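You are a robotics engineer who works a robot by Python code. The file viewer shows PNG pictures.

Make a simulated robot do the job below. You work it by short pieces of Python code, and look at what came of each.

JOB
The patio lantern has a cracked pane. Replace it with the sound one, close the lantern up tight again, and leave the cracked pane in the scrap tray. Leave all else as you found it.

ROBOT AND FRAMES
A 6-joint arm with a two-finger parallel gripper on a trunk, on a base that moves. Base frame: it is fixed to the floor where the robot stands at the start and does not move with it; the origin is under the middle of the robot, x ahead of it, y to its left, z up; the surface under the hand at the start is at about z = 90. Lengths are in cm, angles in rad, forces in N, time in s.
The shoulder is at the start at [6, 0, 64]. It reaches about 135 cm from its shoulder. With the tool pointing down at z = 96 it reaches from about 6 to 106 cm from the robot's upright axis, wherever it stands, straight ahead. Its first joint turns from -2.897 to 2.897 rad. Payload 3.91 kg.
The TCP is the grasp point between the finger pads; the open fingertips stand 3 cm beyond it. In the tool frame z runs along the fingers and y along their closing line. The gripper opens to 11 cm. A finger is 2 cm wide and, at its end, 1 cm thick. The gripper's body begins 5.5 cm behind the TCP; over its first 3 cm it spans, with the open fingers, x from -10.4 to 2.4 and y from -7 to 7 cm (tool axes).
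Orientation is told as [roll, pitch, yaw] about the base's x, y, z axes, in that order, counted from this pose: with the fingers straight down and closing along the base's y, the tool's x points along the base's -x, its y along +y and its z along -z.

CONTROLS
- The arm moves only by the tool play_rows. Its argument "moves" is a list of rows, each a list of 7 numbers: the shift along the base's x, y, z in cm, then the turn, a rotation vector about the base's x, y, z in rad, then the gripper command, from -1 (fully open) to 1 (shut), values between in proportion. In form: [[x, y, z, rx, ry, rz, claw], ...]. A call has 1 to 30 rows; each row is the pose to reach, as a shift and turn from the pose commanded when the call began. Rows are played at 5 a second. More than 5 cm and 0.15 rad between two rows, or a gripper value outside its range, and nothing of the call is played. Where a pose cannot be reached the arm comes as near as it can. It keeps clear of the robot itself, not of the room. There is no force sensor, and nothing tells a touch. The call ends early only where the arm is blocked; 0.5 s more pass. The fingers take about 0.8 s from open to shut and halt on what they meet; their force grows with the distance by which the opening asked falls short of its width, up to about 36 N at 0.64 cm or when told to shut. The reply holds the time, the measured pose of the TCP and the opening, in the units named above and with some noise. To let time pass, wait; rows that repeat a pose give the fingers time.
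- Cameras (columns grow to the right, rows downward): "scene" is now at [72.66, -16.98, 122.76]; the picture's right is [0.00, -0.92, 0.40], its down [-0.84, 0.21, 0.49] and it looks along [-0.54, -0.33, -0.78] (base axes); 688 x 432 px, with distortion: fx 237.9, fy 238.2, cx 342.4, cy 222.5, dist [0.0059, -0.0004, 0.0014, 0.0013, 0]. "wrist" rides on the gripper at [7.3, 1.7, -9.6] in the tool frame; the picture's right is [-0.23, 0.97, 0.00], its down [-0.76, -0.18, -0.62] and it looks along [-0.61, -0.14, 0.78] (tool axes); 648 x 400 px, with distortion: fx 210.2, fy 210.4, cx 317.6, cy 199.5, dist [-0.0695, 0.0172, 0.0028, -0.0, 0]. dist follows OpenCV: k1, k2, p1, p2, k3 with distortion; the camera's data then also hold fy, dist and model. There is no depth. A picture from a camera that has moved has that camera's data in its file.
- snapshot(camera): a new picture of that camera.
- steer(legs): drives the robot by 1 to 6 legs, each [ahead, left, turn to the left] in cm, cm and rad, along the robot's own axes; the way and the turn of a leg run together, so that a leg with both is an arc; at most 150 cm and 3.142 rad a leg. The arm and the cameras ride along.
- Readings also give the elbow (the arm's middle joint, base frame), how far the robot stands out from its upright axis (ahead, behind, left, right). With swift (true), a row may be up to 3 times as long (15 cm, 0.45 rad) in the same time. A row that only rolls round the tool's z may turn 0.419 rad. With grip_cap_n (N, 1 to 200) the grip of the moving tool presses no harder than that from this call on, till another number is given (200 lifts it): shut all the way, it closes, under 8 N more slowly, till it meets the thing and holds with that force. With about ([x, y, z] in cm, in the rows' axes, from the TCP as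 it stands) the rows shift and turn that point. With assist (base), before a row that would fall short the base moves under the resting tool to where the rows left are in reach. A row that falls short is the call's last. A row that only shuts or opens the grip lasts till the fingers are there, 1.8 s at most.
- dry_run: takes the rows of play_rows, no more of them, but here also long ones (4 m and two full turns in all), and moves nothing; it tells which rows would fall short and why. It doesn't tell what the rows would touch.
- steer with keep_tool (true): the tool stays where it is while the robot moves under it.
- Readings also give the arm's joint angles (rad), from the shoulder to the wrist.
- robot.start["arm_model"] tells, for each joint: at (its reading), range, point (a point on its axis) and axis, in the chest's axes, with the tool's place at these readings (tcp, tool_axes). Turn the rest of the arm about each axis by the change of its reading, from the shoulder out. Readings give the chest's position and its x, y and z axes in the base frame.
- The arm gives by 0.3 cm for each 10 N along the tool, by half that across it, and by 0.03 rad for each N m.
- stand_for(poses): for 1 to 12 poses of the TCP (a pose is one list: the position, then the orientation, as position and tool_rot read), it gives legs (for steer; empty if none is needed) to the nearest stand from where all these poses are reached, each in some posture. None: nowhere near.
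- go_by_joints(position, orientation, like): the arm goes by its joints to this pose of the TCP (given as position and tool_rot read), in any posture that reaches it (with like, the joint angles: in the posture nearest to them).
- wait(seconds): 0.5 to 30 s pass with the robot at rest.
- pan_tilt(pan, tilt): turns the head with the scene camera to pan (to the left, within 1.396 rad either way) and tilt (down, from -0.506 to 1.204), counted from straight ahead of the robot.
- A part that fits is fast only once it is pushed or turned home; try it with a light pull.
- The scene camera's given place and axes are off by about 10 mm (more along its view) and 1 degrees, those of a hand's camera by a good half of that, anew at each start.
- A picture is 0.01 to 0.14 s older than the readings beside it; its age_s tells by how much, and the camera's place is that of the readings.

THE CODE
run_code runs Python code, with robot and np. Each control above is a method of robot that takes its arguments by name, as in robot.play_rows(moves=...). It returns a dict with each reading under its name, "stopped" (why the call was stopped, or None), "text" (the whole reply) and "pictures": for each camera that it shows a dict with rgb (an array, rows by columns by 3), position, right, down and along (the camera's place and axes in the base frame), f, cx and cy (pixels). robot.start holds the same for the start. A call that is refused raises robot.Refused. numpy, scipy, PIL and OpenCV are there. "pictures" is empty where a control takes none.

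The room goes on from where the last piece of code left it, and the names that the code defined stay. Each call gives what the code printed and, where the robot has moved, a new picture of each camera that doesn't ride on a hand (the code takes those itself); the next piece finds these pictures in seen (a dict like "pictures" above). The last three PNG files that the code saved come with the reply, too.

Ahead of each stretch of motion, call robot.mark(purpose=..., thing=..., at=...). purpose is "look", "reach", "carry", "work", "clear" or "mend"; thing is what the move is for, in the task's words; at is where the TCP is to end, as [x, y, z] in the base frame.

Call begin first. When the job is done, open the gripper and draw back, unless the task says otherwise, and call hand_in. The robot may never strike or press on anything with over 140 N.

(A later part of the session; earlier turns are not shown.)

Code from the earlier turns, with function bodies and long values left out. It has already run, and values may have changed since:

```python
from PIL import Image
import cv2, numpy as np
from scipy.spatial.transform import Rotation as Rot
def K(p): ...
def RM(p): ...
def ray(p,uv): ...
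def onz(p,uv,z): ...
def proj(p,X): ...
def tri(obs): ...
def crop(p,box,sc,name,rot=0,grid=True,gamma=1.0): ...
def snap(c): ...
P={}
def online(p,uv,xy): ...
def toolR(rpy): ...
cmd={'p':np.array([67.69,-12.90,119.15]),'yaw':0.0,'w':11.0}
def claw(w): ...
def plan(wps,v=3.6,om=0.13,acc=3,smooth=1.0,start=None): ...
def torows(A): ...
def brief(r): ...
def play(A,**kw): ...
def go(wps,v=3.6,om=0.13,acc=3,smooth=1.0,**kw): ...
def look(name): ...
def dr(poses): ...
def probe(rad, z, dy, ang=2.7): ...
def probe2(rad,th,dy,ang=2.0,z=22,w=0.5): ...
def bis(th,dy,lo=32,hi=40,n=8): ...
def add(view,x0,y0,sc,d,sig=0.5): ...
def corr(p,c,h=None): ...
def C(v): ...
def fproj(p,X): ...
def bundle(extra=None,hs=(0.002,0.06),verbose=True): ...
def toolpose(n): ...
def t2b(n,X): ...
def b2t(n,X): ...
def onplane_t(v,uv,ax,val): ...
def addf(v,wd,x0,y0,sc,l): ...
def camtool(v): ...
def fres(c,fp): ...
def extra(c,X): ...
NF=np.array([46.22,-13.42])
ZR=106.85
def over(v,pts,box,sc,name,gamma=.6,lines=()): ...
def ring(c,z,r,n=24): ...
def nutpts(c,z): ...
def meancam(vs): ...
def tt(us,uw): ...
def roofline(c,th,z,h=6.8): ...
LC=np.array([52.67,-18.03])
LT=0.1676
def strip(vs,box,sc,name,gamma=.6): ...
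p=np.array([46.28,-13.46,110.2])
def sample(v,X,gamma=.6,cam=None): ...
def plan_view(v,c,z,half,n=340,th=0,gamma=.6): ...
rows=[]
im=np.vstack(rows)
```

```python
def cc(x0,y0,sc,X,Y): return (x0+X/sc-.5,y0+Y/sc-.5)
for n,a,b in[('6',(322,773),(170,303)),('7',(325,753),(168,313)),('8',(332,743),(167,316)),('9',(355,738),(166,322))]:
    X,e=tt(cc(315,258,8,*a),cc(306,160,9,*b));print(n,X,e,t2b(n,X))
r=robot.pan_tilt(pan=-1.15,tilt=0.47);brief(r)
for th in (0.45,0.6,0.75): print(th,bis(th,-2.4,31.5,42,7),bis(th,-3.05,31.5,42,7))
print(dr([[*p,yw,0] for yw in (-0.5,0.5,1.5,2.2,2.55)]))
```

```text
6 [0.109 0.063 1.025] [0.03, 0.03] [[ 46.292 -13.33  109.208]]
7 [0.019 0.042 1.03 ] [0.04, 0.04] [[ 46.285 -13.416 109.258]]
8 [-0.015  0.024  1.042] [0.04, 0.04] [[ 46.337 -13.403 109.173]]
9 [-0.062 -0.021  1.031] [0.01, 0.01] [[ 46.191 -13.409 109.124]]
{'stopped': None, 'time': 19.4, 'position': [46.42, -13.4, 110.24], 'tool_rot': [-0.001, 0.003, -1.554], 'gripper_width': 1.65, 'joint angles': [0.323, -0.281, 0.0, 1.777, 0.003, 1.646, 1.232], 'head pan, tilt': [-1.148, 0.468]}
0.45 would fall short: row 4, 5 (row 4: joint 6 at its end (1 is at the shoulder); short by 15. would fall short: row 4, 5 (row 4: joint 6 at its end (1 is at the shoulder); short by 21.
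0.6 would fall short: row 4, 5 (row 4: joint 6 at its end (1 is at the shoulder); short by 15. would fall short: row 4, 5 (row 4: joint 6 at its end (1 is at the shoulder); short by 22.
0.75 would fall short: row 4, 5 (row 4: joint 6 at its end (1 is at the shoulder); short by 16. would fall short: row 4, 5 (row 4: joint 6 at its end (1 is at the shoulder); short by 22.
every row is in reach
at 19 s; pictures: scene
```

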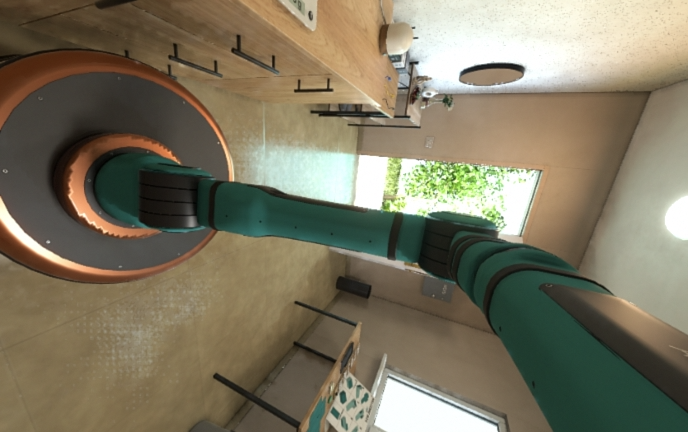

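```python
def probe2(rad,th,dy,ang=2.0,z=22,w=0.5):
    c=np.array([0.49,-0.08]);u=np.array([np.cos(ang),np.sin(ang)])
    rows=torows(np.array([[6+55*np.cos(a),55*np.sin(a),zz,a+dy*f,w] for a,zz,f in[(0.7,95,.33),(1.4,65,.67),(ang,45,.95)]]))
    Rt=Rot.from_rotvec([0,0,ang])*Rot.from_rotvec([0,th,0])*Rot.from_rotvec([0,0,dy])*Rot.from_rotvec([0,0,-cmd['yaw']])
    for rr in (50,rad): rows.append([*(np.r_[c+u*rr,z]-cmd['p']),*Rt.as_rotvec(),claw(w)])
    return robot.dry_run(moves=[[float(x) for x in q] for q in rows])['text']
for th in (0.3,0.45,0.6,0.75): print(th,bis(th,-2.5,31.5,42,7),bis(th,-3.05,31.5,42,7))
```

```text
0.3 39.13 38.39
0.45 37.32 36.59
0.6 35.77 34.62
0.75 33.8 33.22
at 19 s; pictures: scene
```

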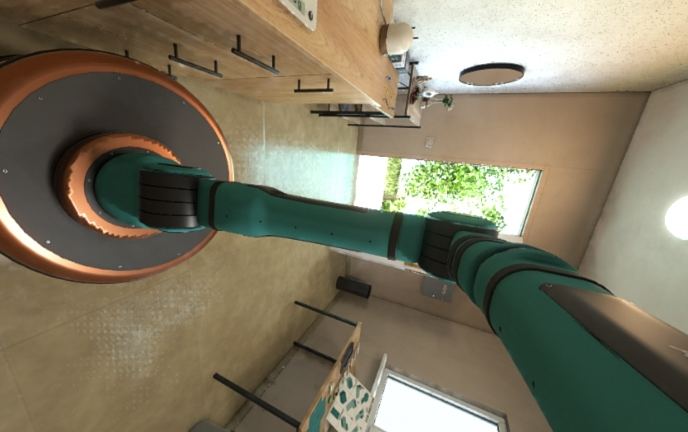

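```python
robot.mark(purpose='work',thing='unscrew the front roof nut',at=[*NF,110.4])
p=np.array([46.26,-13.44,110.35])
r=go([(*p,2.5,0)],om=0.3,acc=3)
s,w=look('10')
over('w10',nutpts(NF,ZR),(100,0,560,280),3,'a.png',lines=[roofline(LC,LT,ZR)])
strip(['w8','w9','w10'],(296,150,352,215),8,'b.png',.6)
```

```text
{'stopped': None, 'time': 23.1, 'position': [46.13, -13.45, 110.32], 'tool_rot': [-0.005, 0.002, 2.503], 'gripper_width': 1.65, 'joint angles': [0.325, -0.284, 0.0, 1.778, 0.003, 1.642, -2.827], "joints allow a turn about the tool's z of": [5.76, -0.175], 'head pan, tilt': [-1.148, 0.468]}
at 23 s; pictures: scene, a.png, b.png
```

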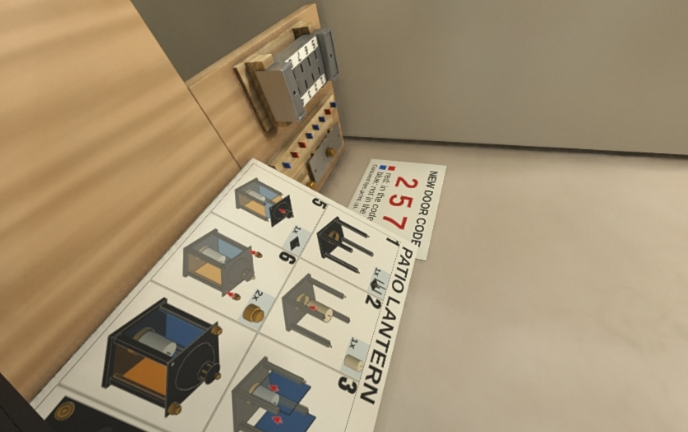

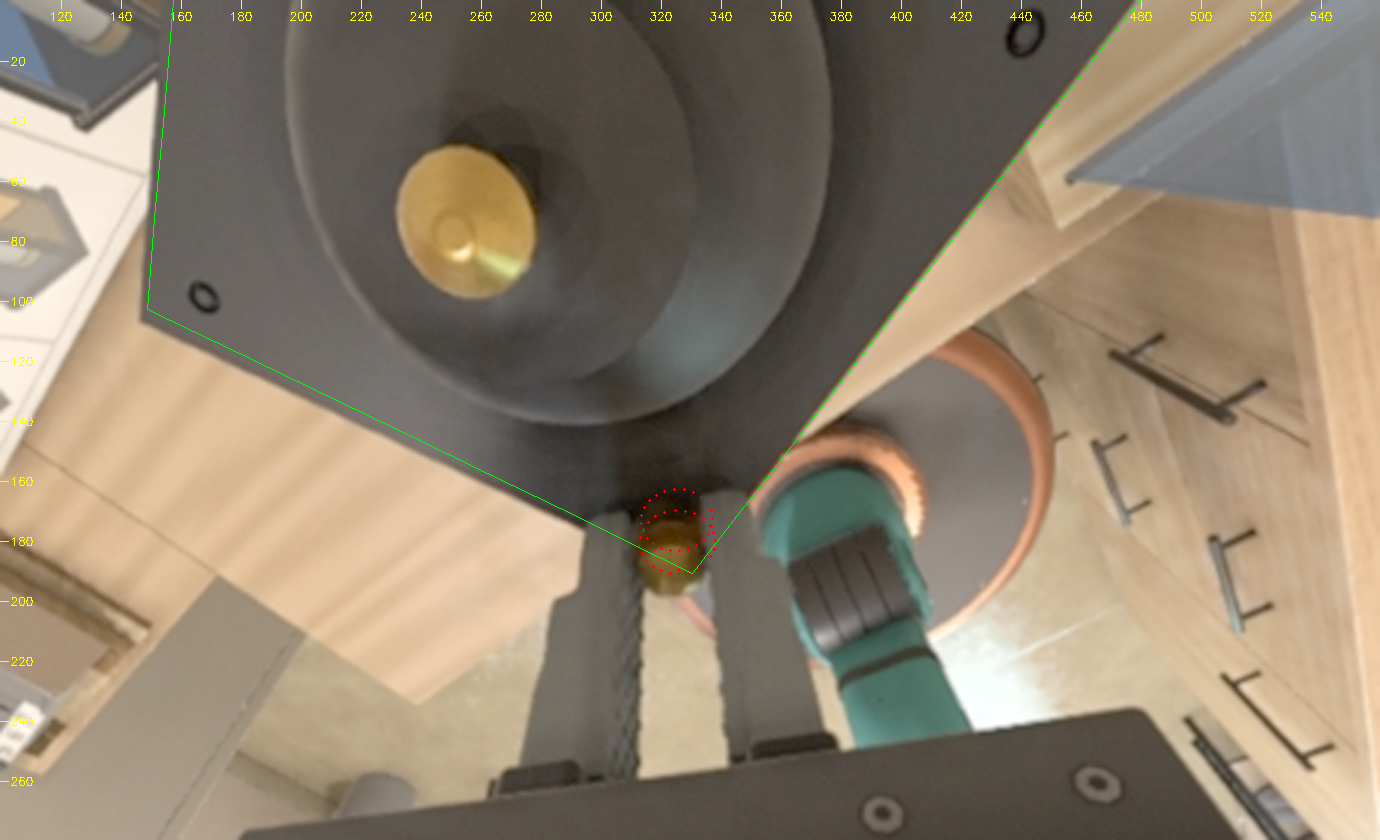

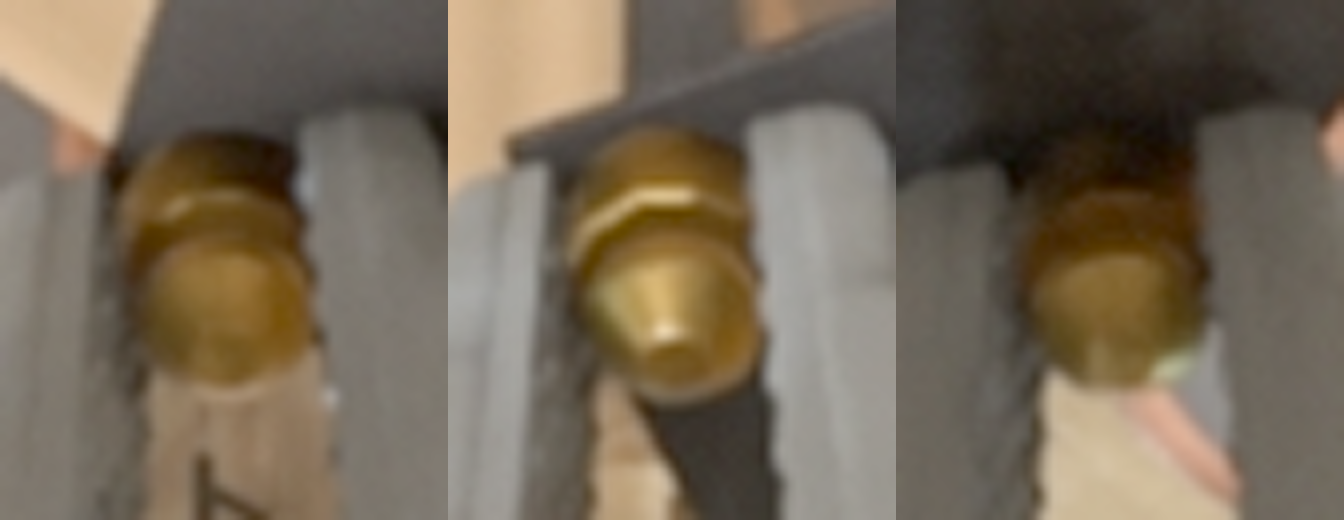

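```python
crop(P['s10'],(90,150,450,432),4,'a.png',rot=90)
r=robot.pan_tilt(pan=0,tilt=0.47);brief(r)
s,w=look('11')
over('s11',nutpts(NF,ZR),(250,220,460,390),6,'b.png',gamma=.5,lines=[roofline(LC,LT,ZR)])
strip(['s9','s11'],(315,258,395,365),8,'c.png',.5)
```

```text
{'stopped': None, 'time': 24.8, 'position': [46.12, -13.45, 110.32], 'tool_rot': [-0.006, 0.002, 2.504], 'gripper_width': 1.65, 'joint angles': [0.325, -0.284, 0.0, 1.778, 0.005, 1.642, -2.829], 'head pan, tilt': [-0.002, 0.468]}
at 25 s; pictures: scene, a.png, b.png, c.png
```

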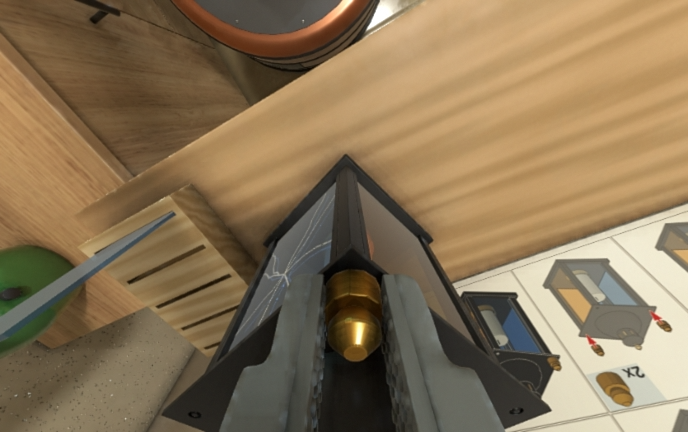

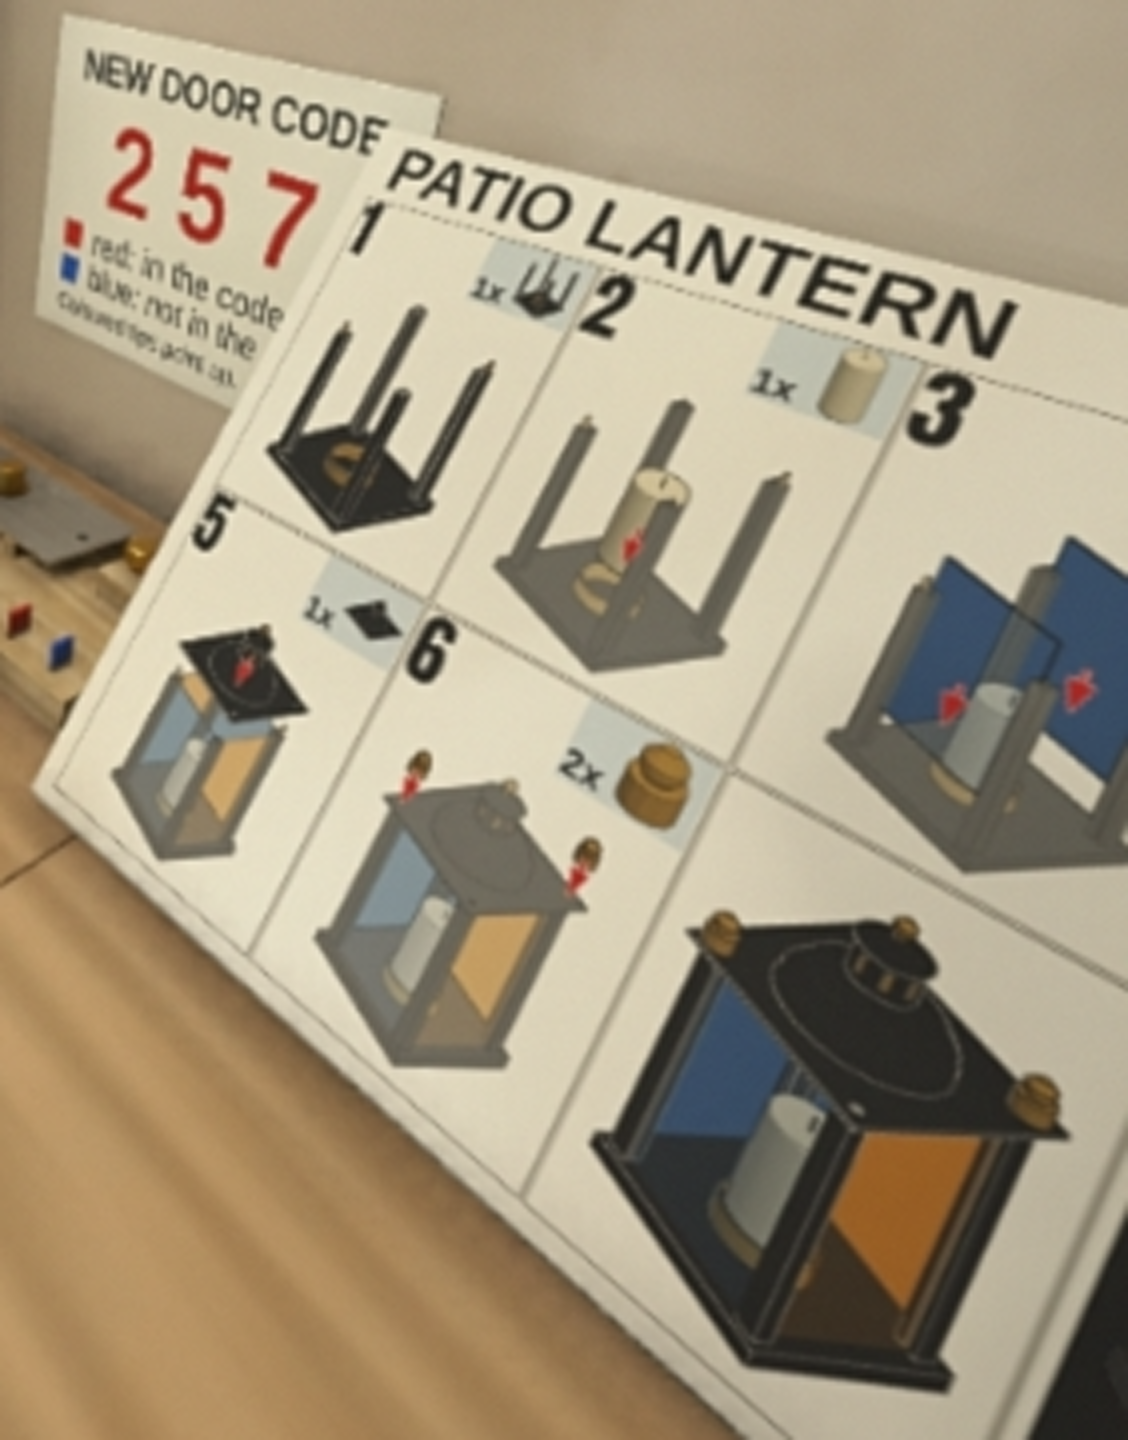

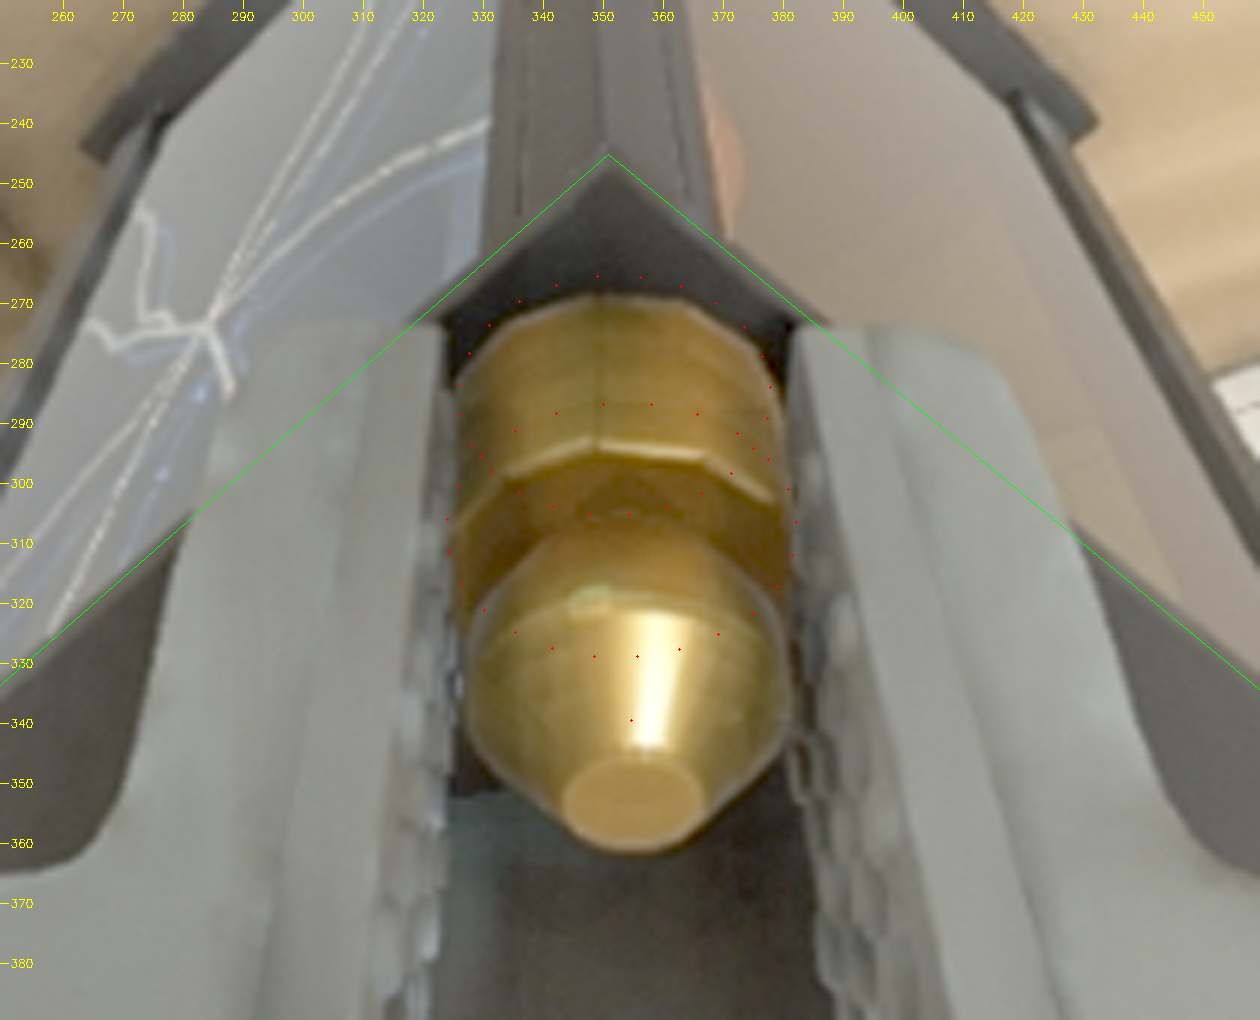

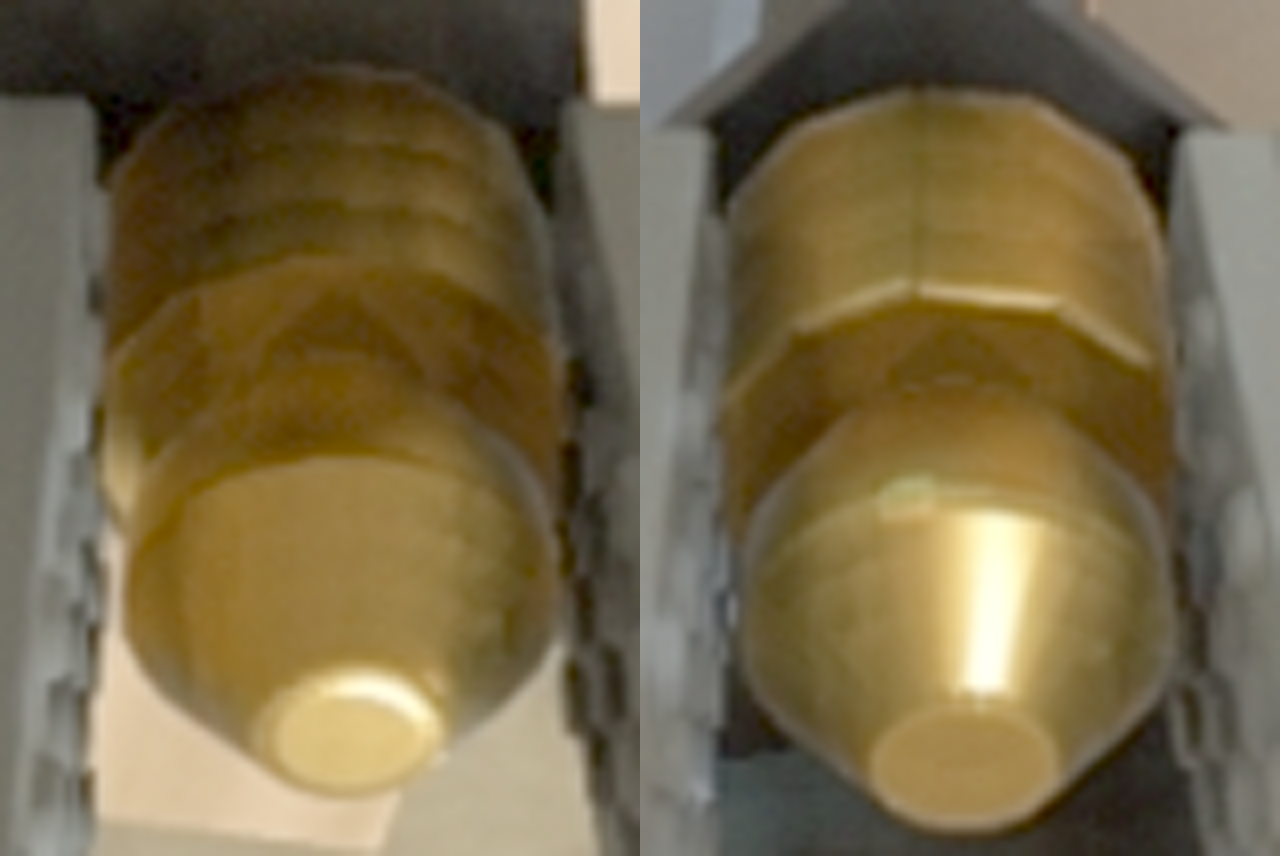

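```python
robot.mark(purpose='work',thing='pull the front roof nut',at=[*NF,110.9])
y=cmd['yaw'];p=cmd['p'].copy()
r=play([[*(p+[0,0,.2]),y,0],[*(p+[0,0,.4]),y,0],[*(p+[0,0,.55]),y,0]])
s,w=look('12')
strip(['s11','s12'],(250,140,460,380),3,'a.png',.6)
over('s12',nutpts(NF,ZR),(250,140,460,390),5,'b.png',gamma=.5,lines=[roofline(LC,LT,ZR)])
```

```text
{'stopped': None, 'time': 25.8, 'position': [46.22, -13.31, 110.51], 'tool_rot': [-0.005, 0.0, 2.503], 'gripper_width': 1.73, 'joint angles': [0.325, -0.283, 0.0, 1.773, 0.005, 1.648, -2.827], "joints allow a turn about the tool's z of": [5.76, -0.175], 'head pan, tilt': [-0.002, 0.468]}
at 26 s; pictures: scene, a.png, b.png
```

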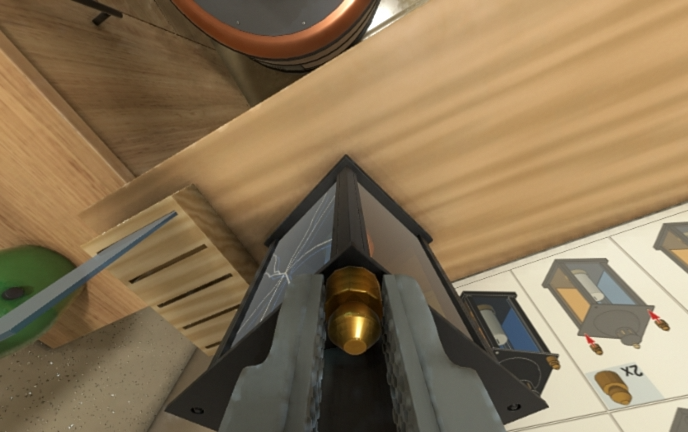

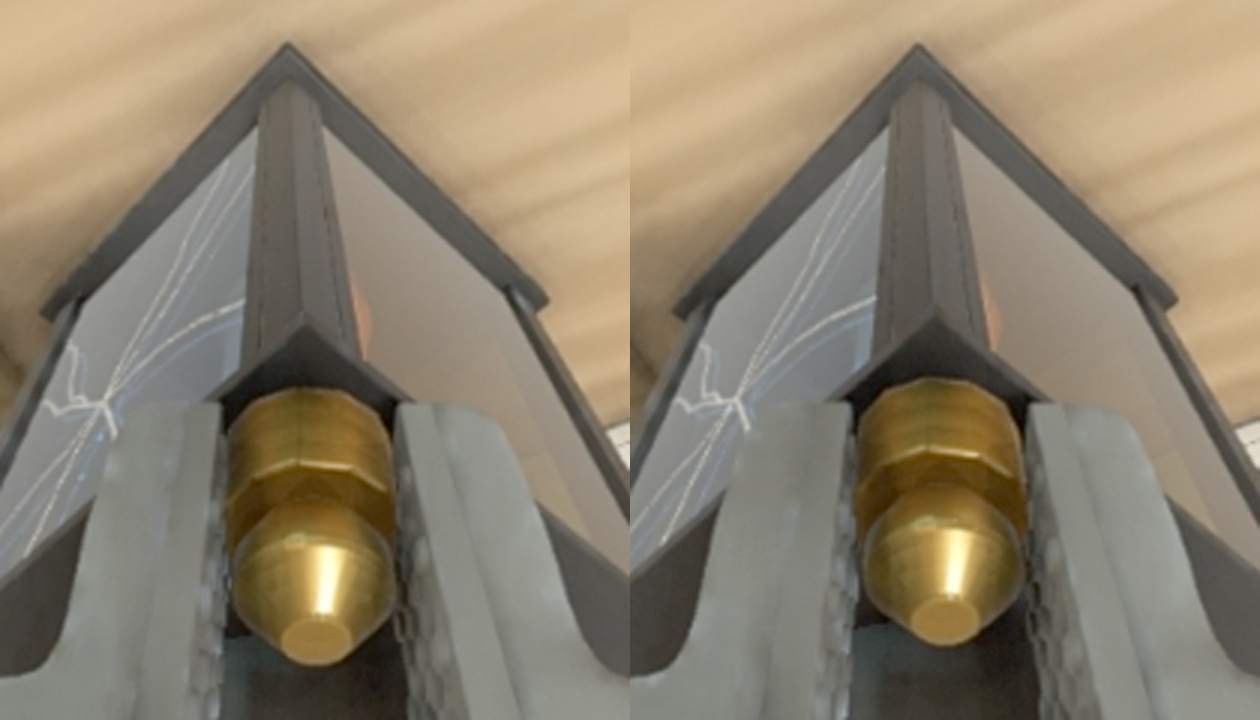

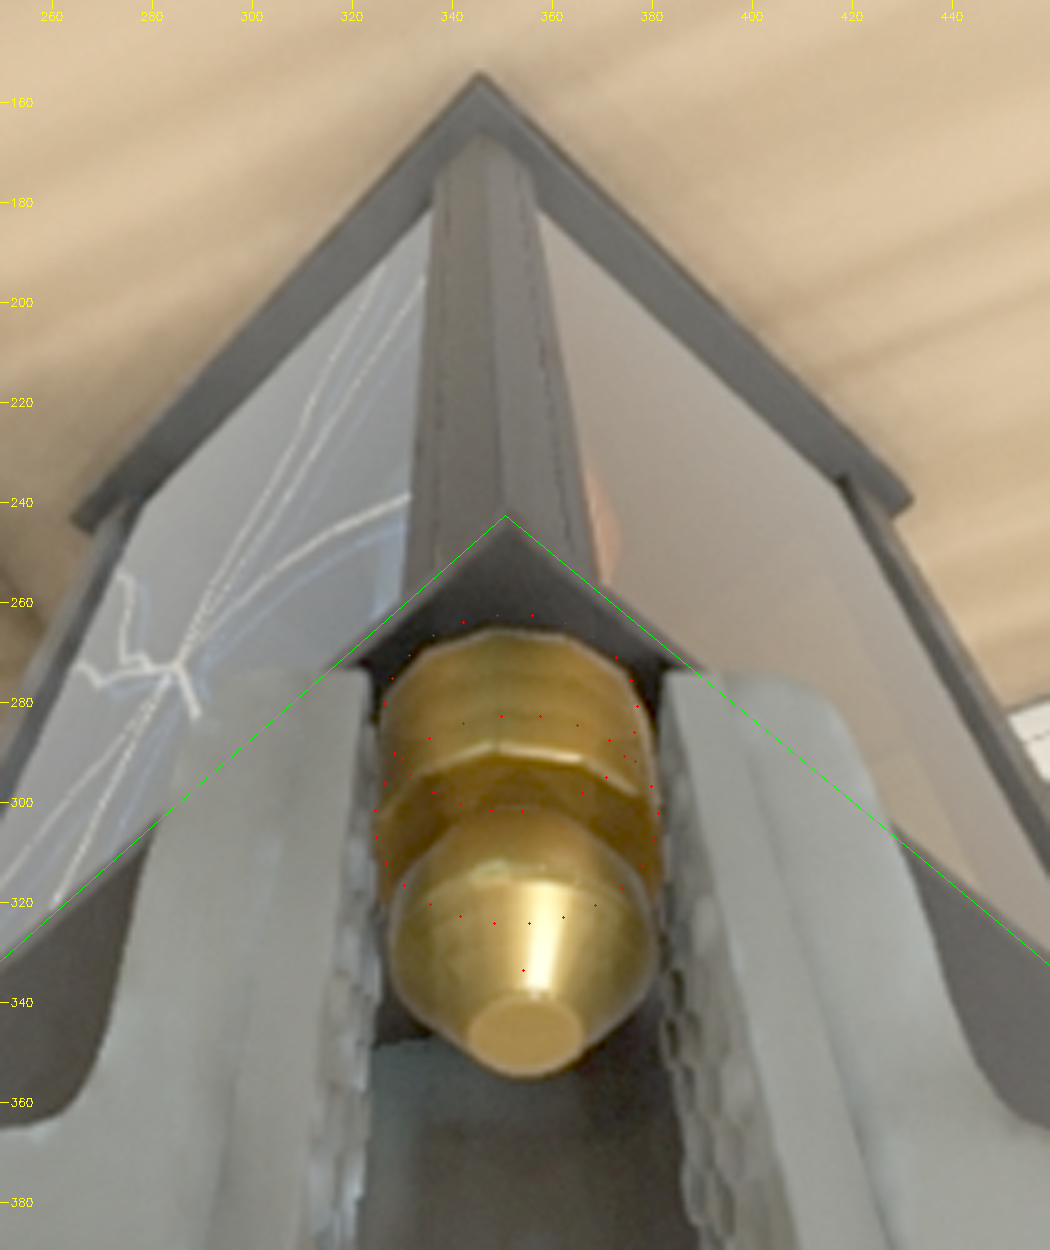

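```python
VX={'s6':[(105,185),(205,115),(320,97),(432,125),(508,200)],'s7':[(145,135),(240,82),(360,80),(465,135)],'s8':[(175,115),(275,68),(392,75),(485,140)],'s9':[(220,100),(335,65),(440,90)],'s11':[(150,130),(275,90),(395,103),(495,165)]}
for v,l in VX.items():
    X=np.array([onz(C(v),cc(315,258,8,*u),107.0)[:2] for u in l]);ch=np.diff(X,axis=0)
    print(v,'side',np.linalg.norm(ch,axis=1).round(2),'edge dir',np.degrees(np.arctan2(ch[:,1],ch[:,0])).round(0))
rows=[np.hstack([plan_view(v,(46.25,-13.42),z,1.4,gamma=.5) for v in('s5','s8','s9','s11')]) for z in(107.0,108.2)]
Image.fromarray(np.vstack(rows)).save('a.png')
```

```text
s6 side [0.55 0.47 0.48 0.51] edge dir [145. 115.  87.  55.]
s7 side [0.47 0.48 0.51] edge dir [150. 116.  83.]
s8 side [0.47 0.47 0.51] edge dir [161. 126.  90.]
s9 side [0.49 0.44] edge dir [-158.  164.]
s11 side [0.55 0.49 0.53] edge dir [75. 46. 16.]
at 26 s; pictures: a.png
```

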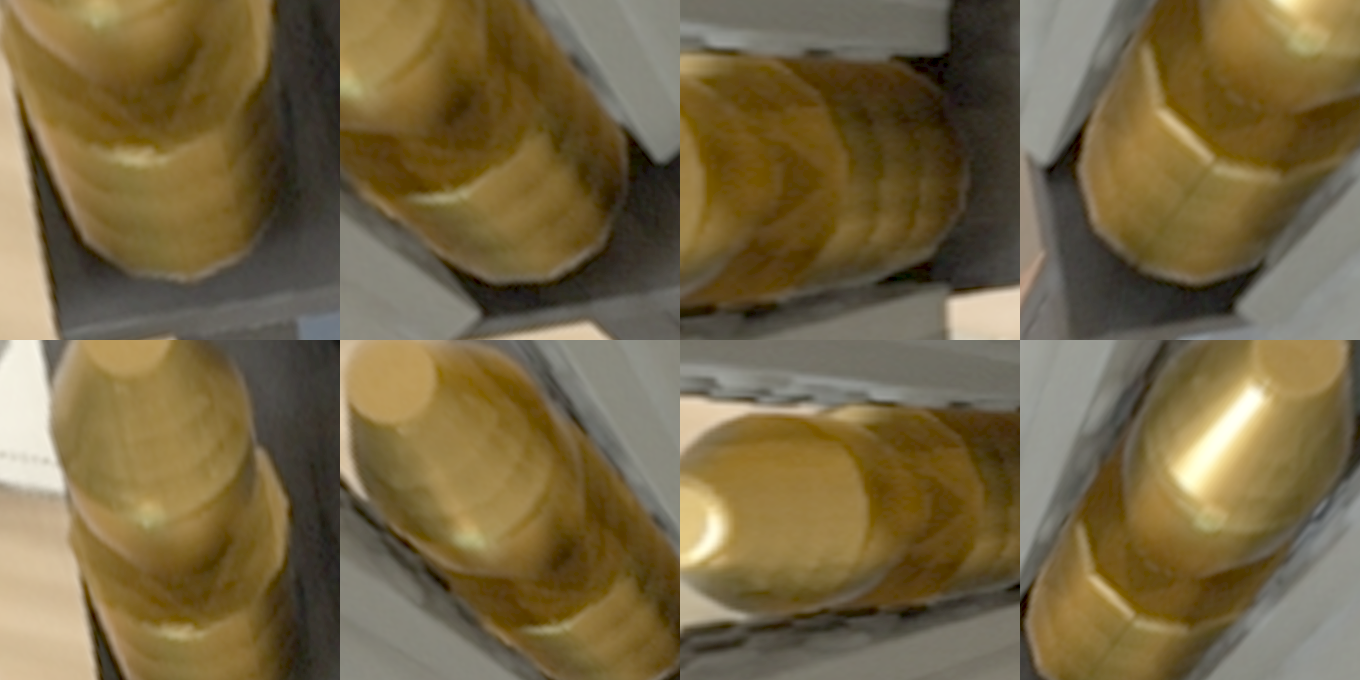

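```python
strip(['w6','w9','w11','w12'],(306,160,342,205),9,'a.png',.5)
strip(['s11','s12'],(315,235,395,365),8,'b.png',.5)
for n in ('6','9','10','11','12'): print(n,toolpose(n)[0],P['w'+n]['position'],P['s'+n]['position'])
```

```text
6 [ 46.175 -13.297 110.234] [ 53.72 -13.2  119.77] [ 40.37 -14.85 112.77]
9 [ 46.215 -13.348 110.155] [ 47.85  -6.02 119.72] [ 46.38 -19.38 112.74]
10 [ 46.179 -13.252 110.331] [ 51.01 -19.01 119.89] [ 47.1   -2.14 119.05]
11 [ 46.17  -13.258 110.327] [ 51.   -19.01 119.89] [ 41.4   -9.81 112.8 ]
12 [ 46.222 -13.332 110.617] [ 51.06 -19.11 120.16] [ 41.39  -9.79 113.03]
at 26 s; pictures: a.png, b.png
```

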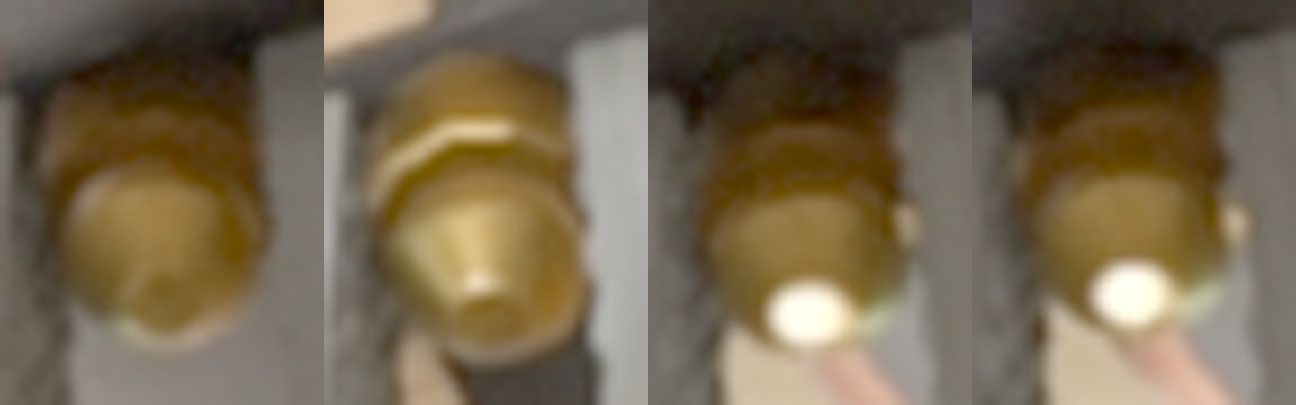

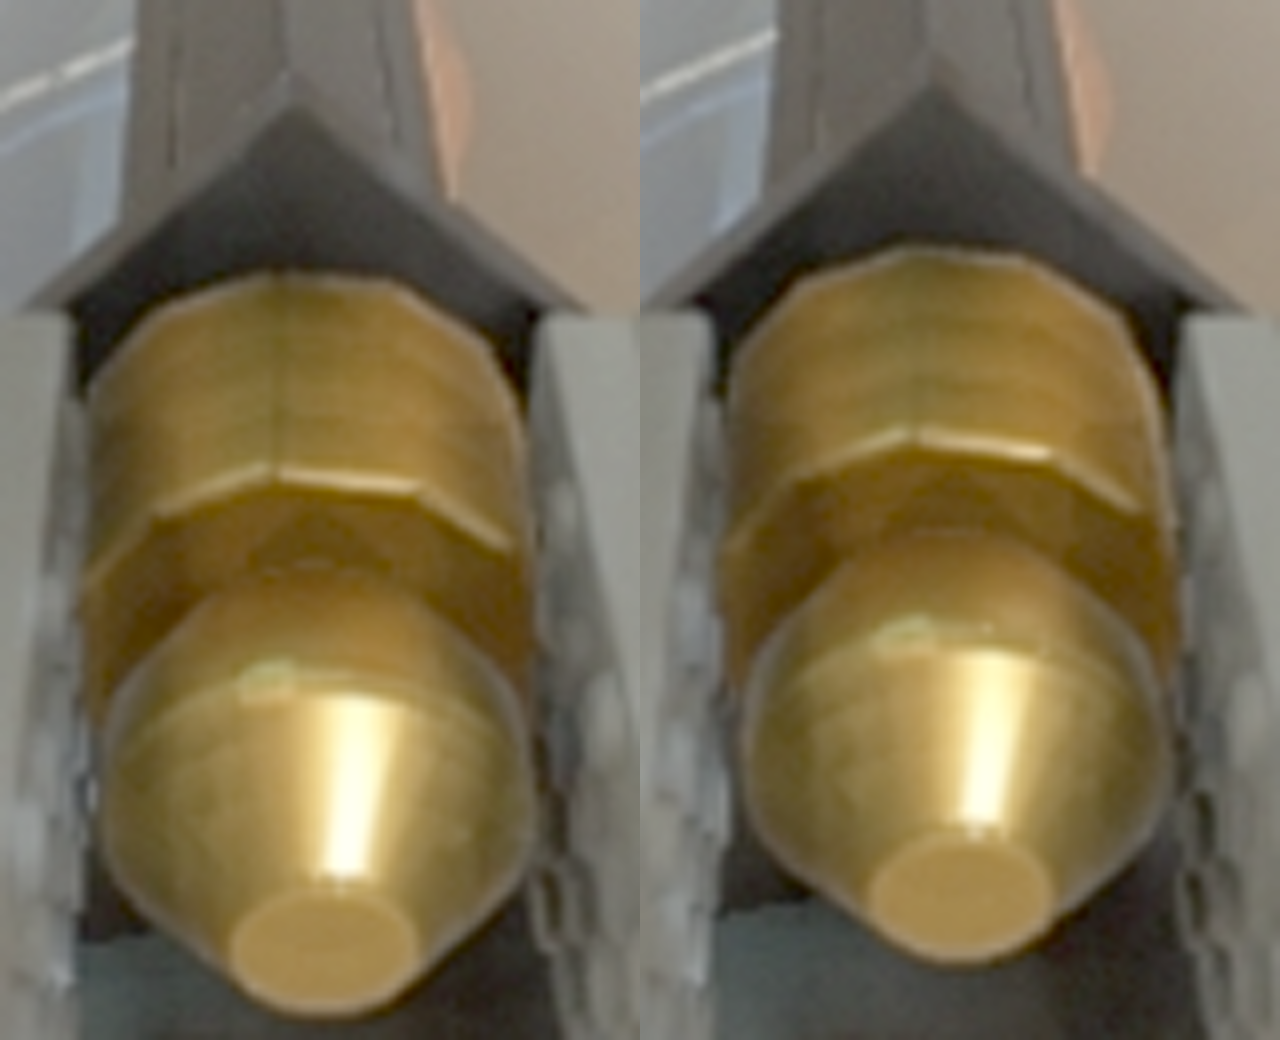

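```python
robot.mark(purpose='work',thing='pull the front roof nut',at=[*NF,111.3])
y=cmd['yaw'];p=cmd['p'].copy()
r=play([[*(p+[0,0,.2]),y,0],[*(p+[0,0,.4]),y,0]])
s,w=look('13')
strip(['s11','s12','s13'],(290,140,420,380),3,'a.png',.6)
strip(['s12','s13'],(315,225,395,365),8,'b.png',.5)
print(toolpose('13')[0])
```

```text
{'stopped': None, 'time': 27.1, 'position': [46.2, -13.29, 111.25], 'tool_rot': [-0.004, -0.003, 2.502], 'gripper_width': 1.37, 'joint angles': [0.323, -0.281, 0.0, 1.759, 0.002, 1.662, -2.827], "joints allow a turn about the tool's z of": [5.76, -0.175], 'head pan, tilt': [-0.002, 0.468]}
[ 46.054 -13.285 111.176]
at 27 s; pictures: scene, a.png, b.png
```

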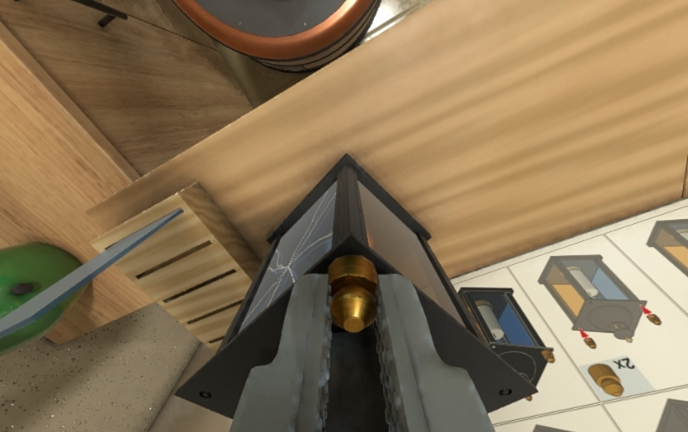

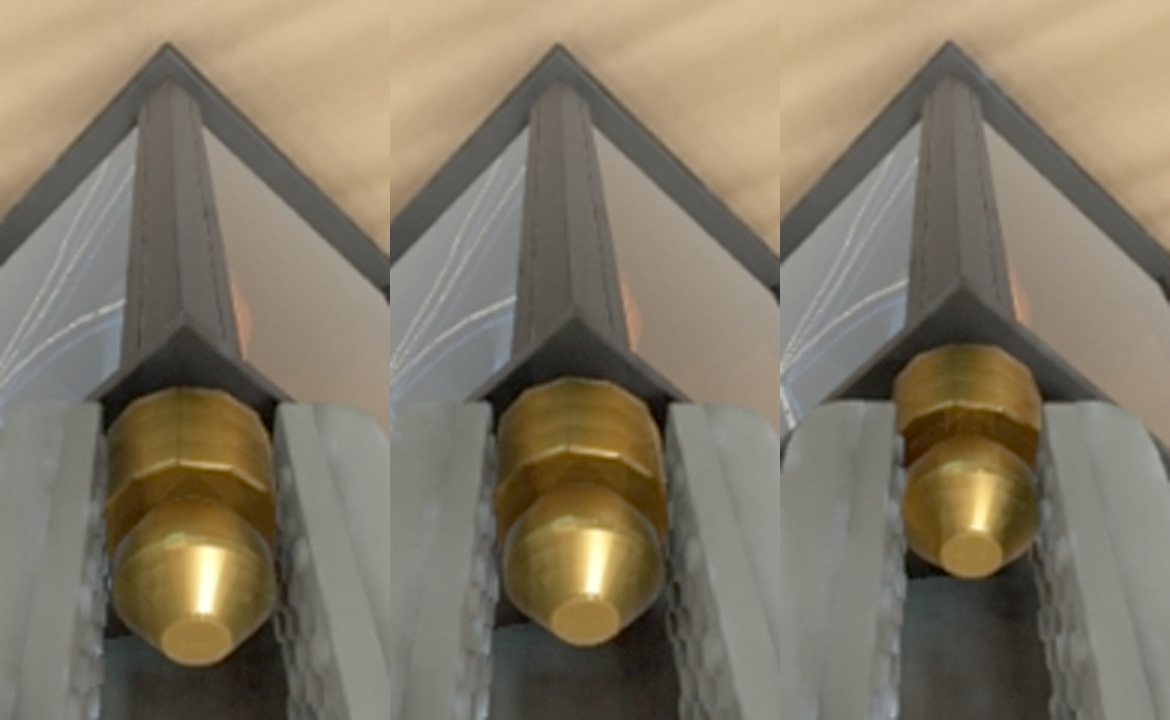

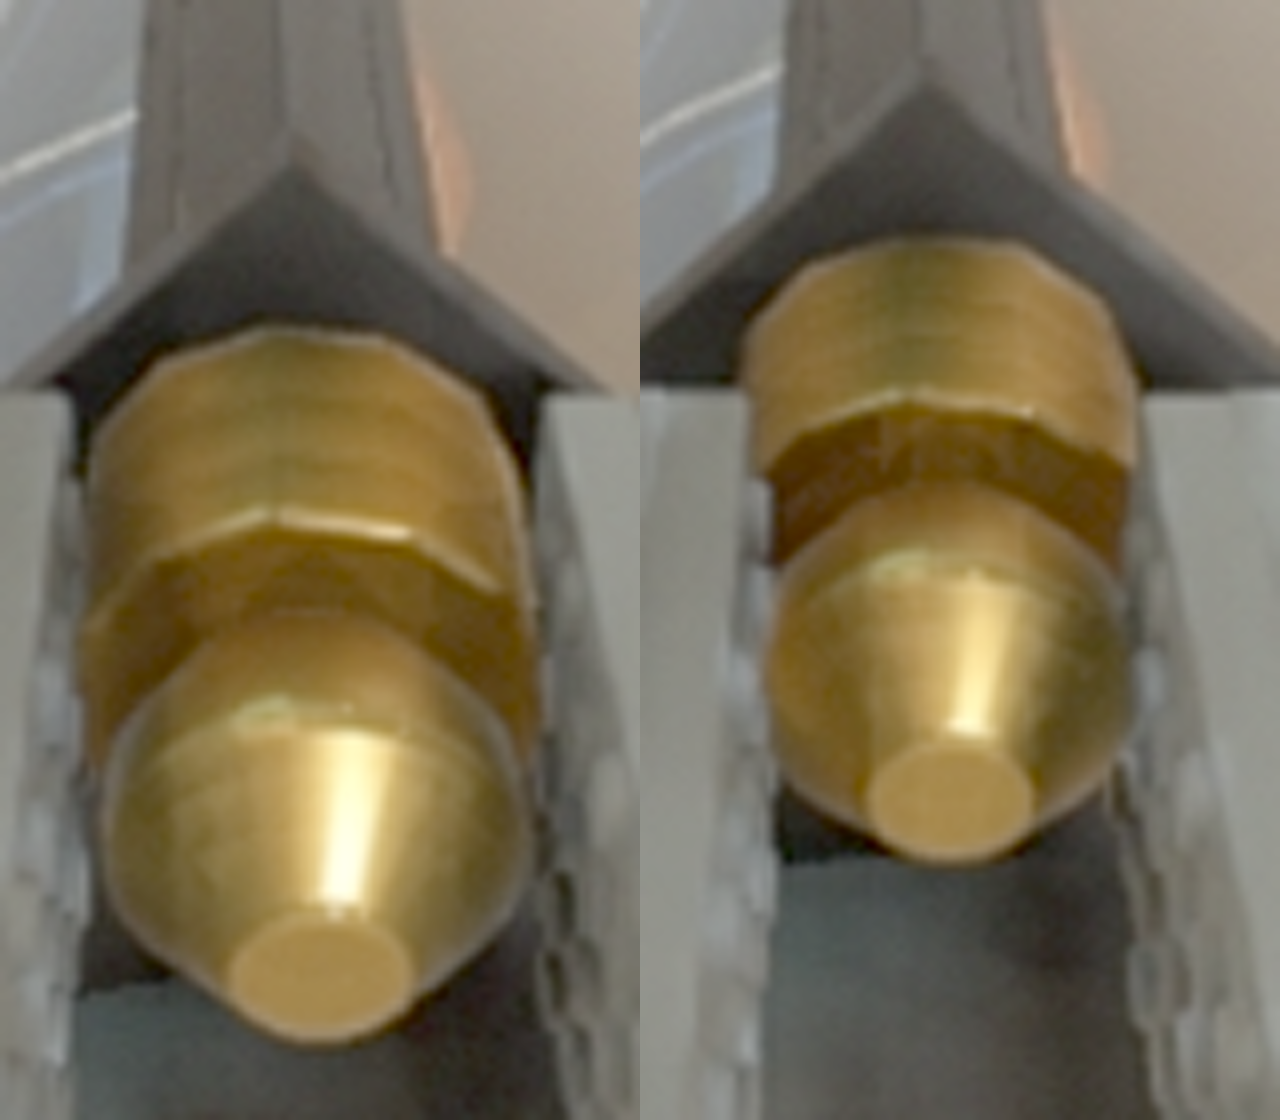

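```python
robot.mark(purpose='work',thing='unscrew the front roof nut',at=[*NF,110.3])
r=robot.pan_tilt(pan=-1.15,tilt=0.47)
def roll(p0,p1,y0,y1,w,om=0.4,acc=2):
    n=int(np.ceil(abs(y1-y0)/om+acc-1));vel=np.minimum(np.minimum(np.arange(1,n+1),np.arange(n,0,-1))/acc,1.0);u=np.cumsum(vel)/vel.sum()
    return [[*(np.array(p0)+(np.array(p1)-p0)*t),y0+(y1-y0)*t,w] for t in u]
p0=cmd['p'].copy();p=np.array([46.25,-13.44,110.1])
A=[[*p0,2.5,3.0]]+roll(p0,p,2.5,-2.9,3.0)
r=play(A)
s,w=look('14')
over('w14',nutpts(NF,107.0),(270,135,380,225),8,'a.png')
```

```text
{'stopped': None, 'time': 32.9, 'position': [46.13, -13.34, 110.3], 'tool_rot': [-0.003, -0.005, -2.903], 'gripper_width': 2.98, 'joint angles': [0.325, -0.281, 0.0, 1.778, 0.0, 1.649, 2.576], "joints allow a turn about the tool's z of": [0.349, -5.585], 'head pan, tilt': [-1.15, 0.468]}
at 33 s; pictures: scene, a.png
```

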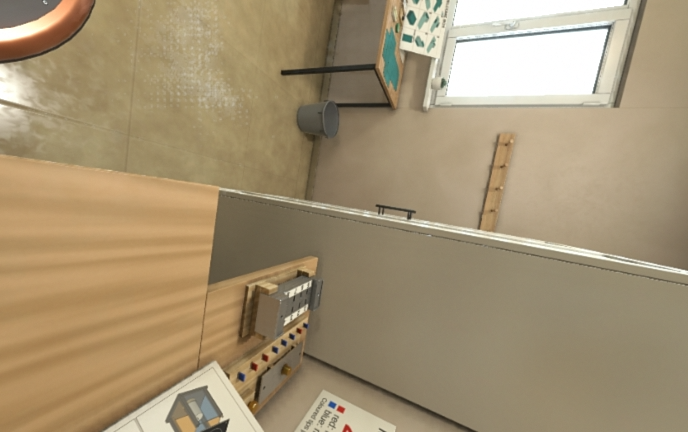

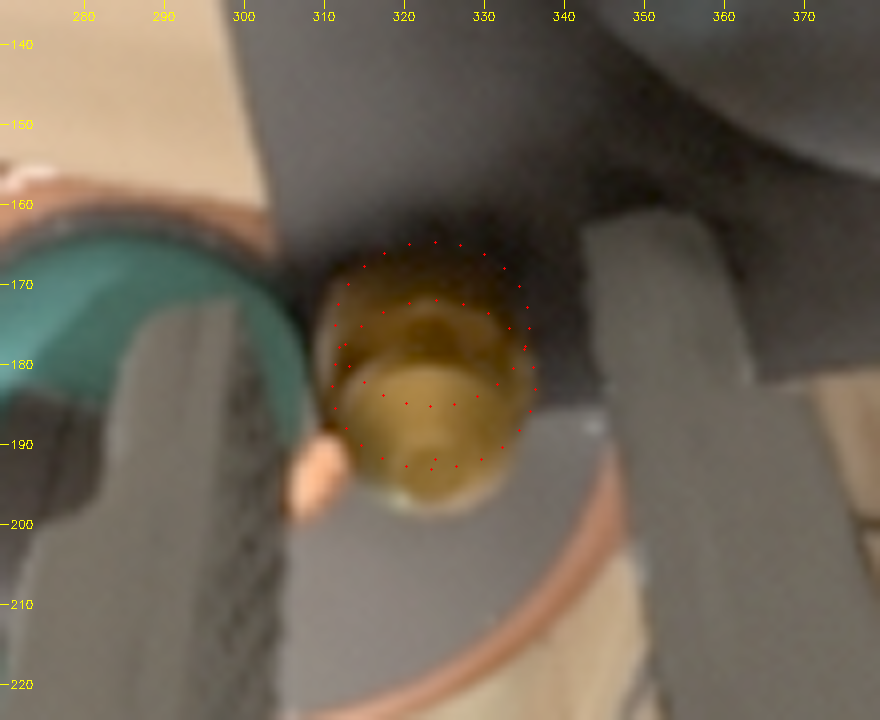

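```python
p=np.array([46.27,-13.45,109.98])
r=play([[*p,-2.9,1.5],[*p,-2.9,0],[*p,-2.9,0]])
look('15')
r=play(roll(p,p+[0,0,.4],-2.9,2.5,0,om=0.35))
look('16')
r=robot.pan_tilt(pan=0,tilt=0.47);look('17')
strip(['w15','w16','w17'],(300,155,348,210),8,'a.png',.5)
strip(['s11','s17'],(315,235,395,375),8,'b.png',.5)
print(toolpose('15')[0],toolpose('17')[0])
```

```text
{'stopped': None, 'time': 33.7, 'position': [45.99, -13.36, 110.11], 'tool_rot': [-0.002, -0.003, -2.901], 'gripper_width': 1.67, 'joint angles': [0.326, -0.283, 0.0, 1.78, 0.003, 1.646, 2.574], "joints allow a turn about the tool's z of": [0.349, -5.585], 'head pan, tilt': [-1.15, 0.468]}
{'stopped': None, 'time': 37.7, 'position': [46.04, -13.3, 110.17], 'tool_rot': [0.001, -0.007, 2.506], 'gripper_width': 1.67, 'joint angles': [0.323, -0.283, 0.0, 1.778, 0.002, 1.649, -2.831], "joints allow a turn about the tool's z of": [5.76, -0.175], 'head pan, tilt': [-1.15, 0.468]}
[ 46.064 -13.395 110.205] [ 45.964 -13.27  110.229]
at 40 s; pictures: scene, a.png, b.png
```

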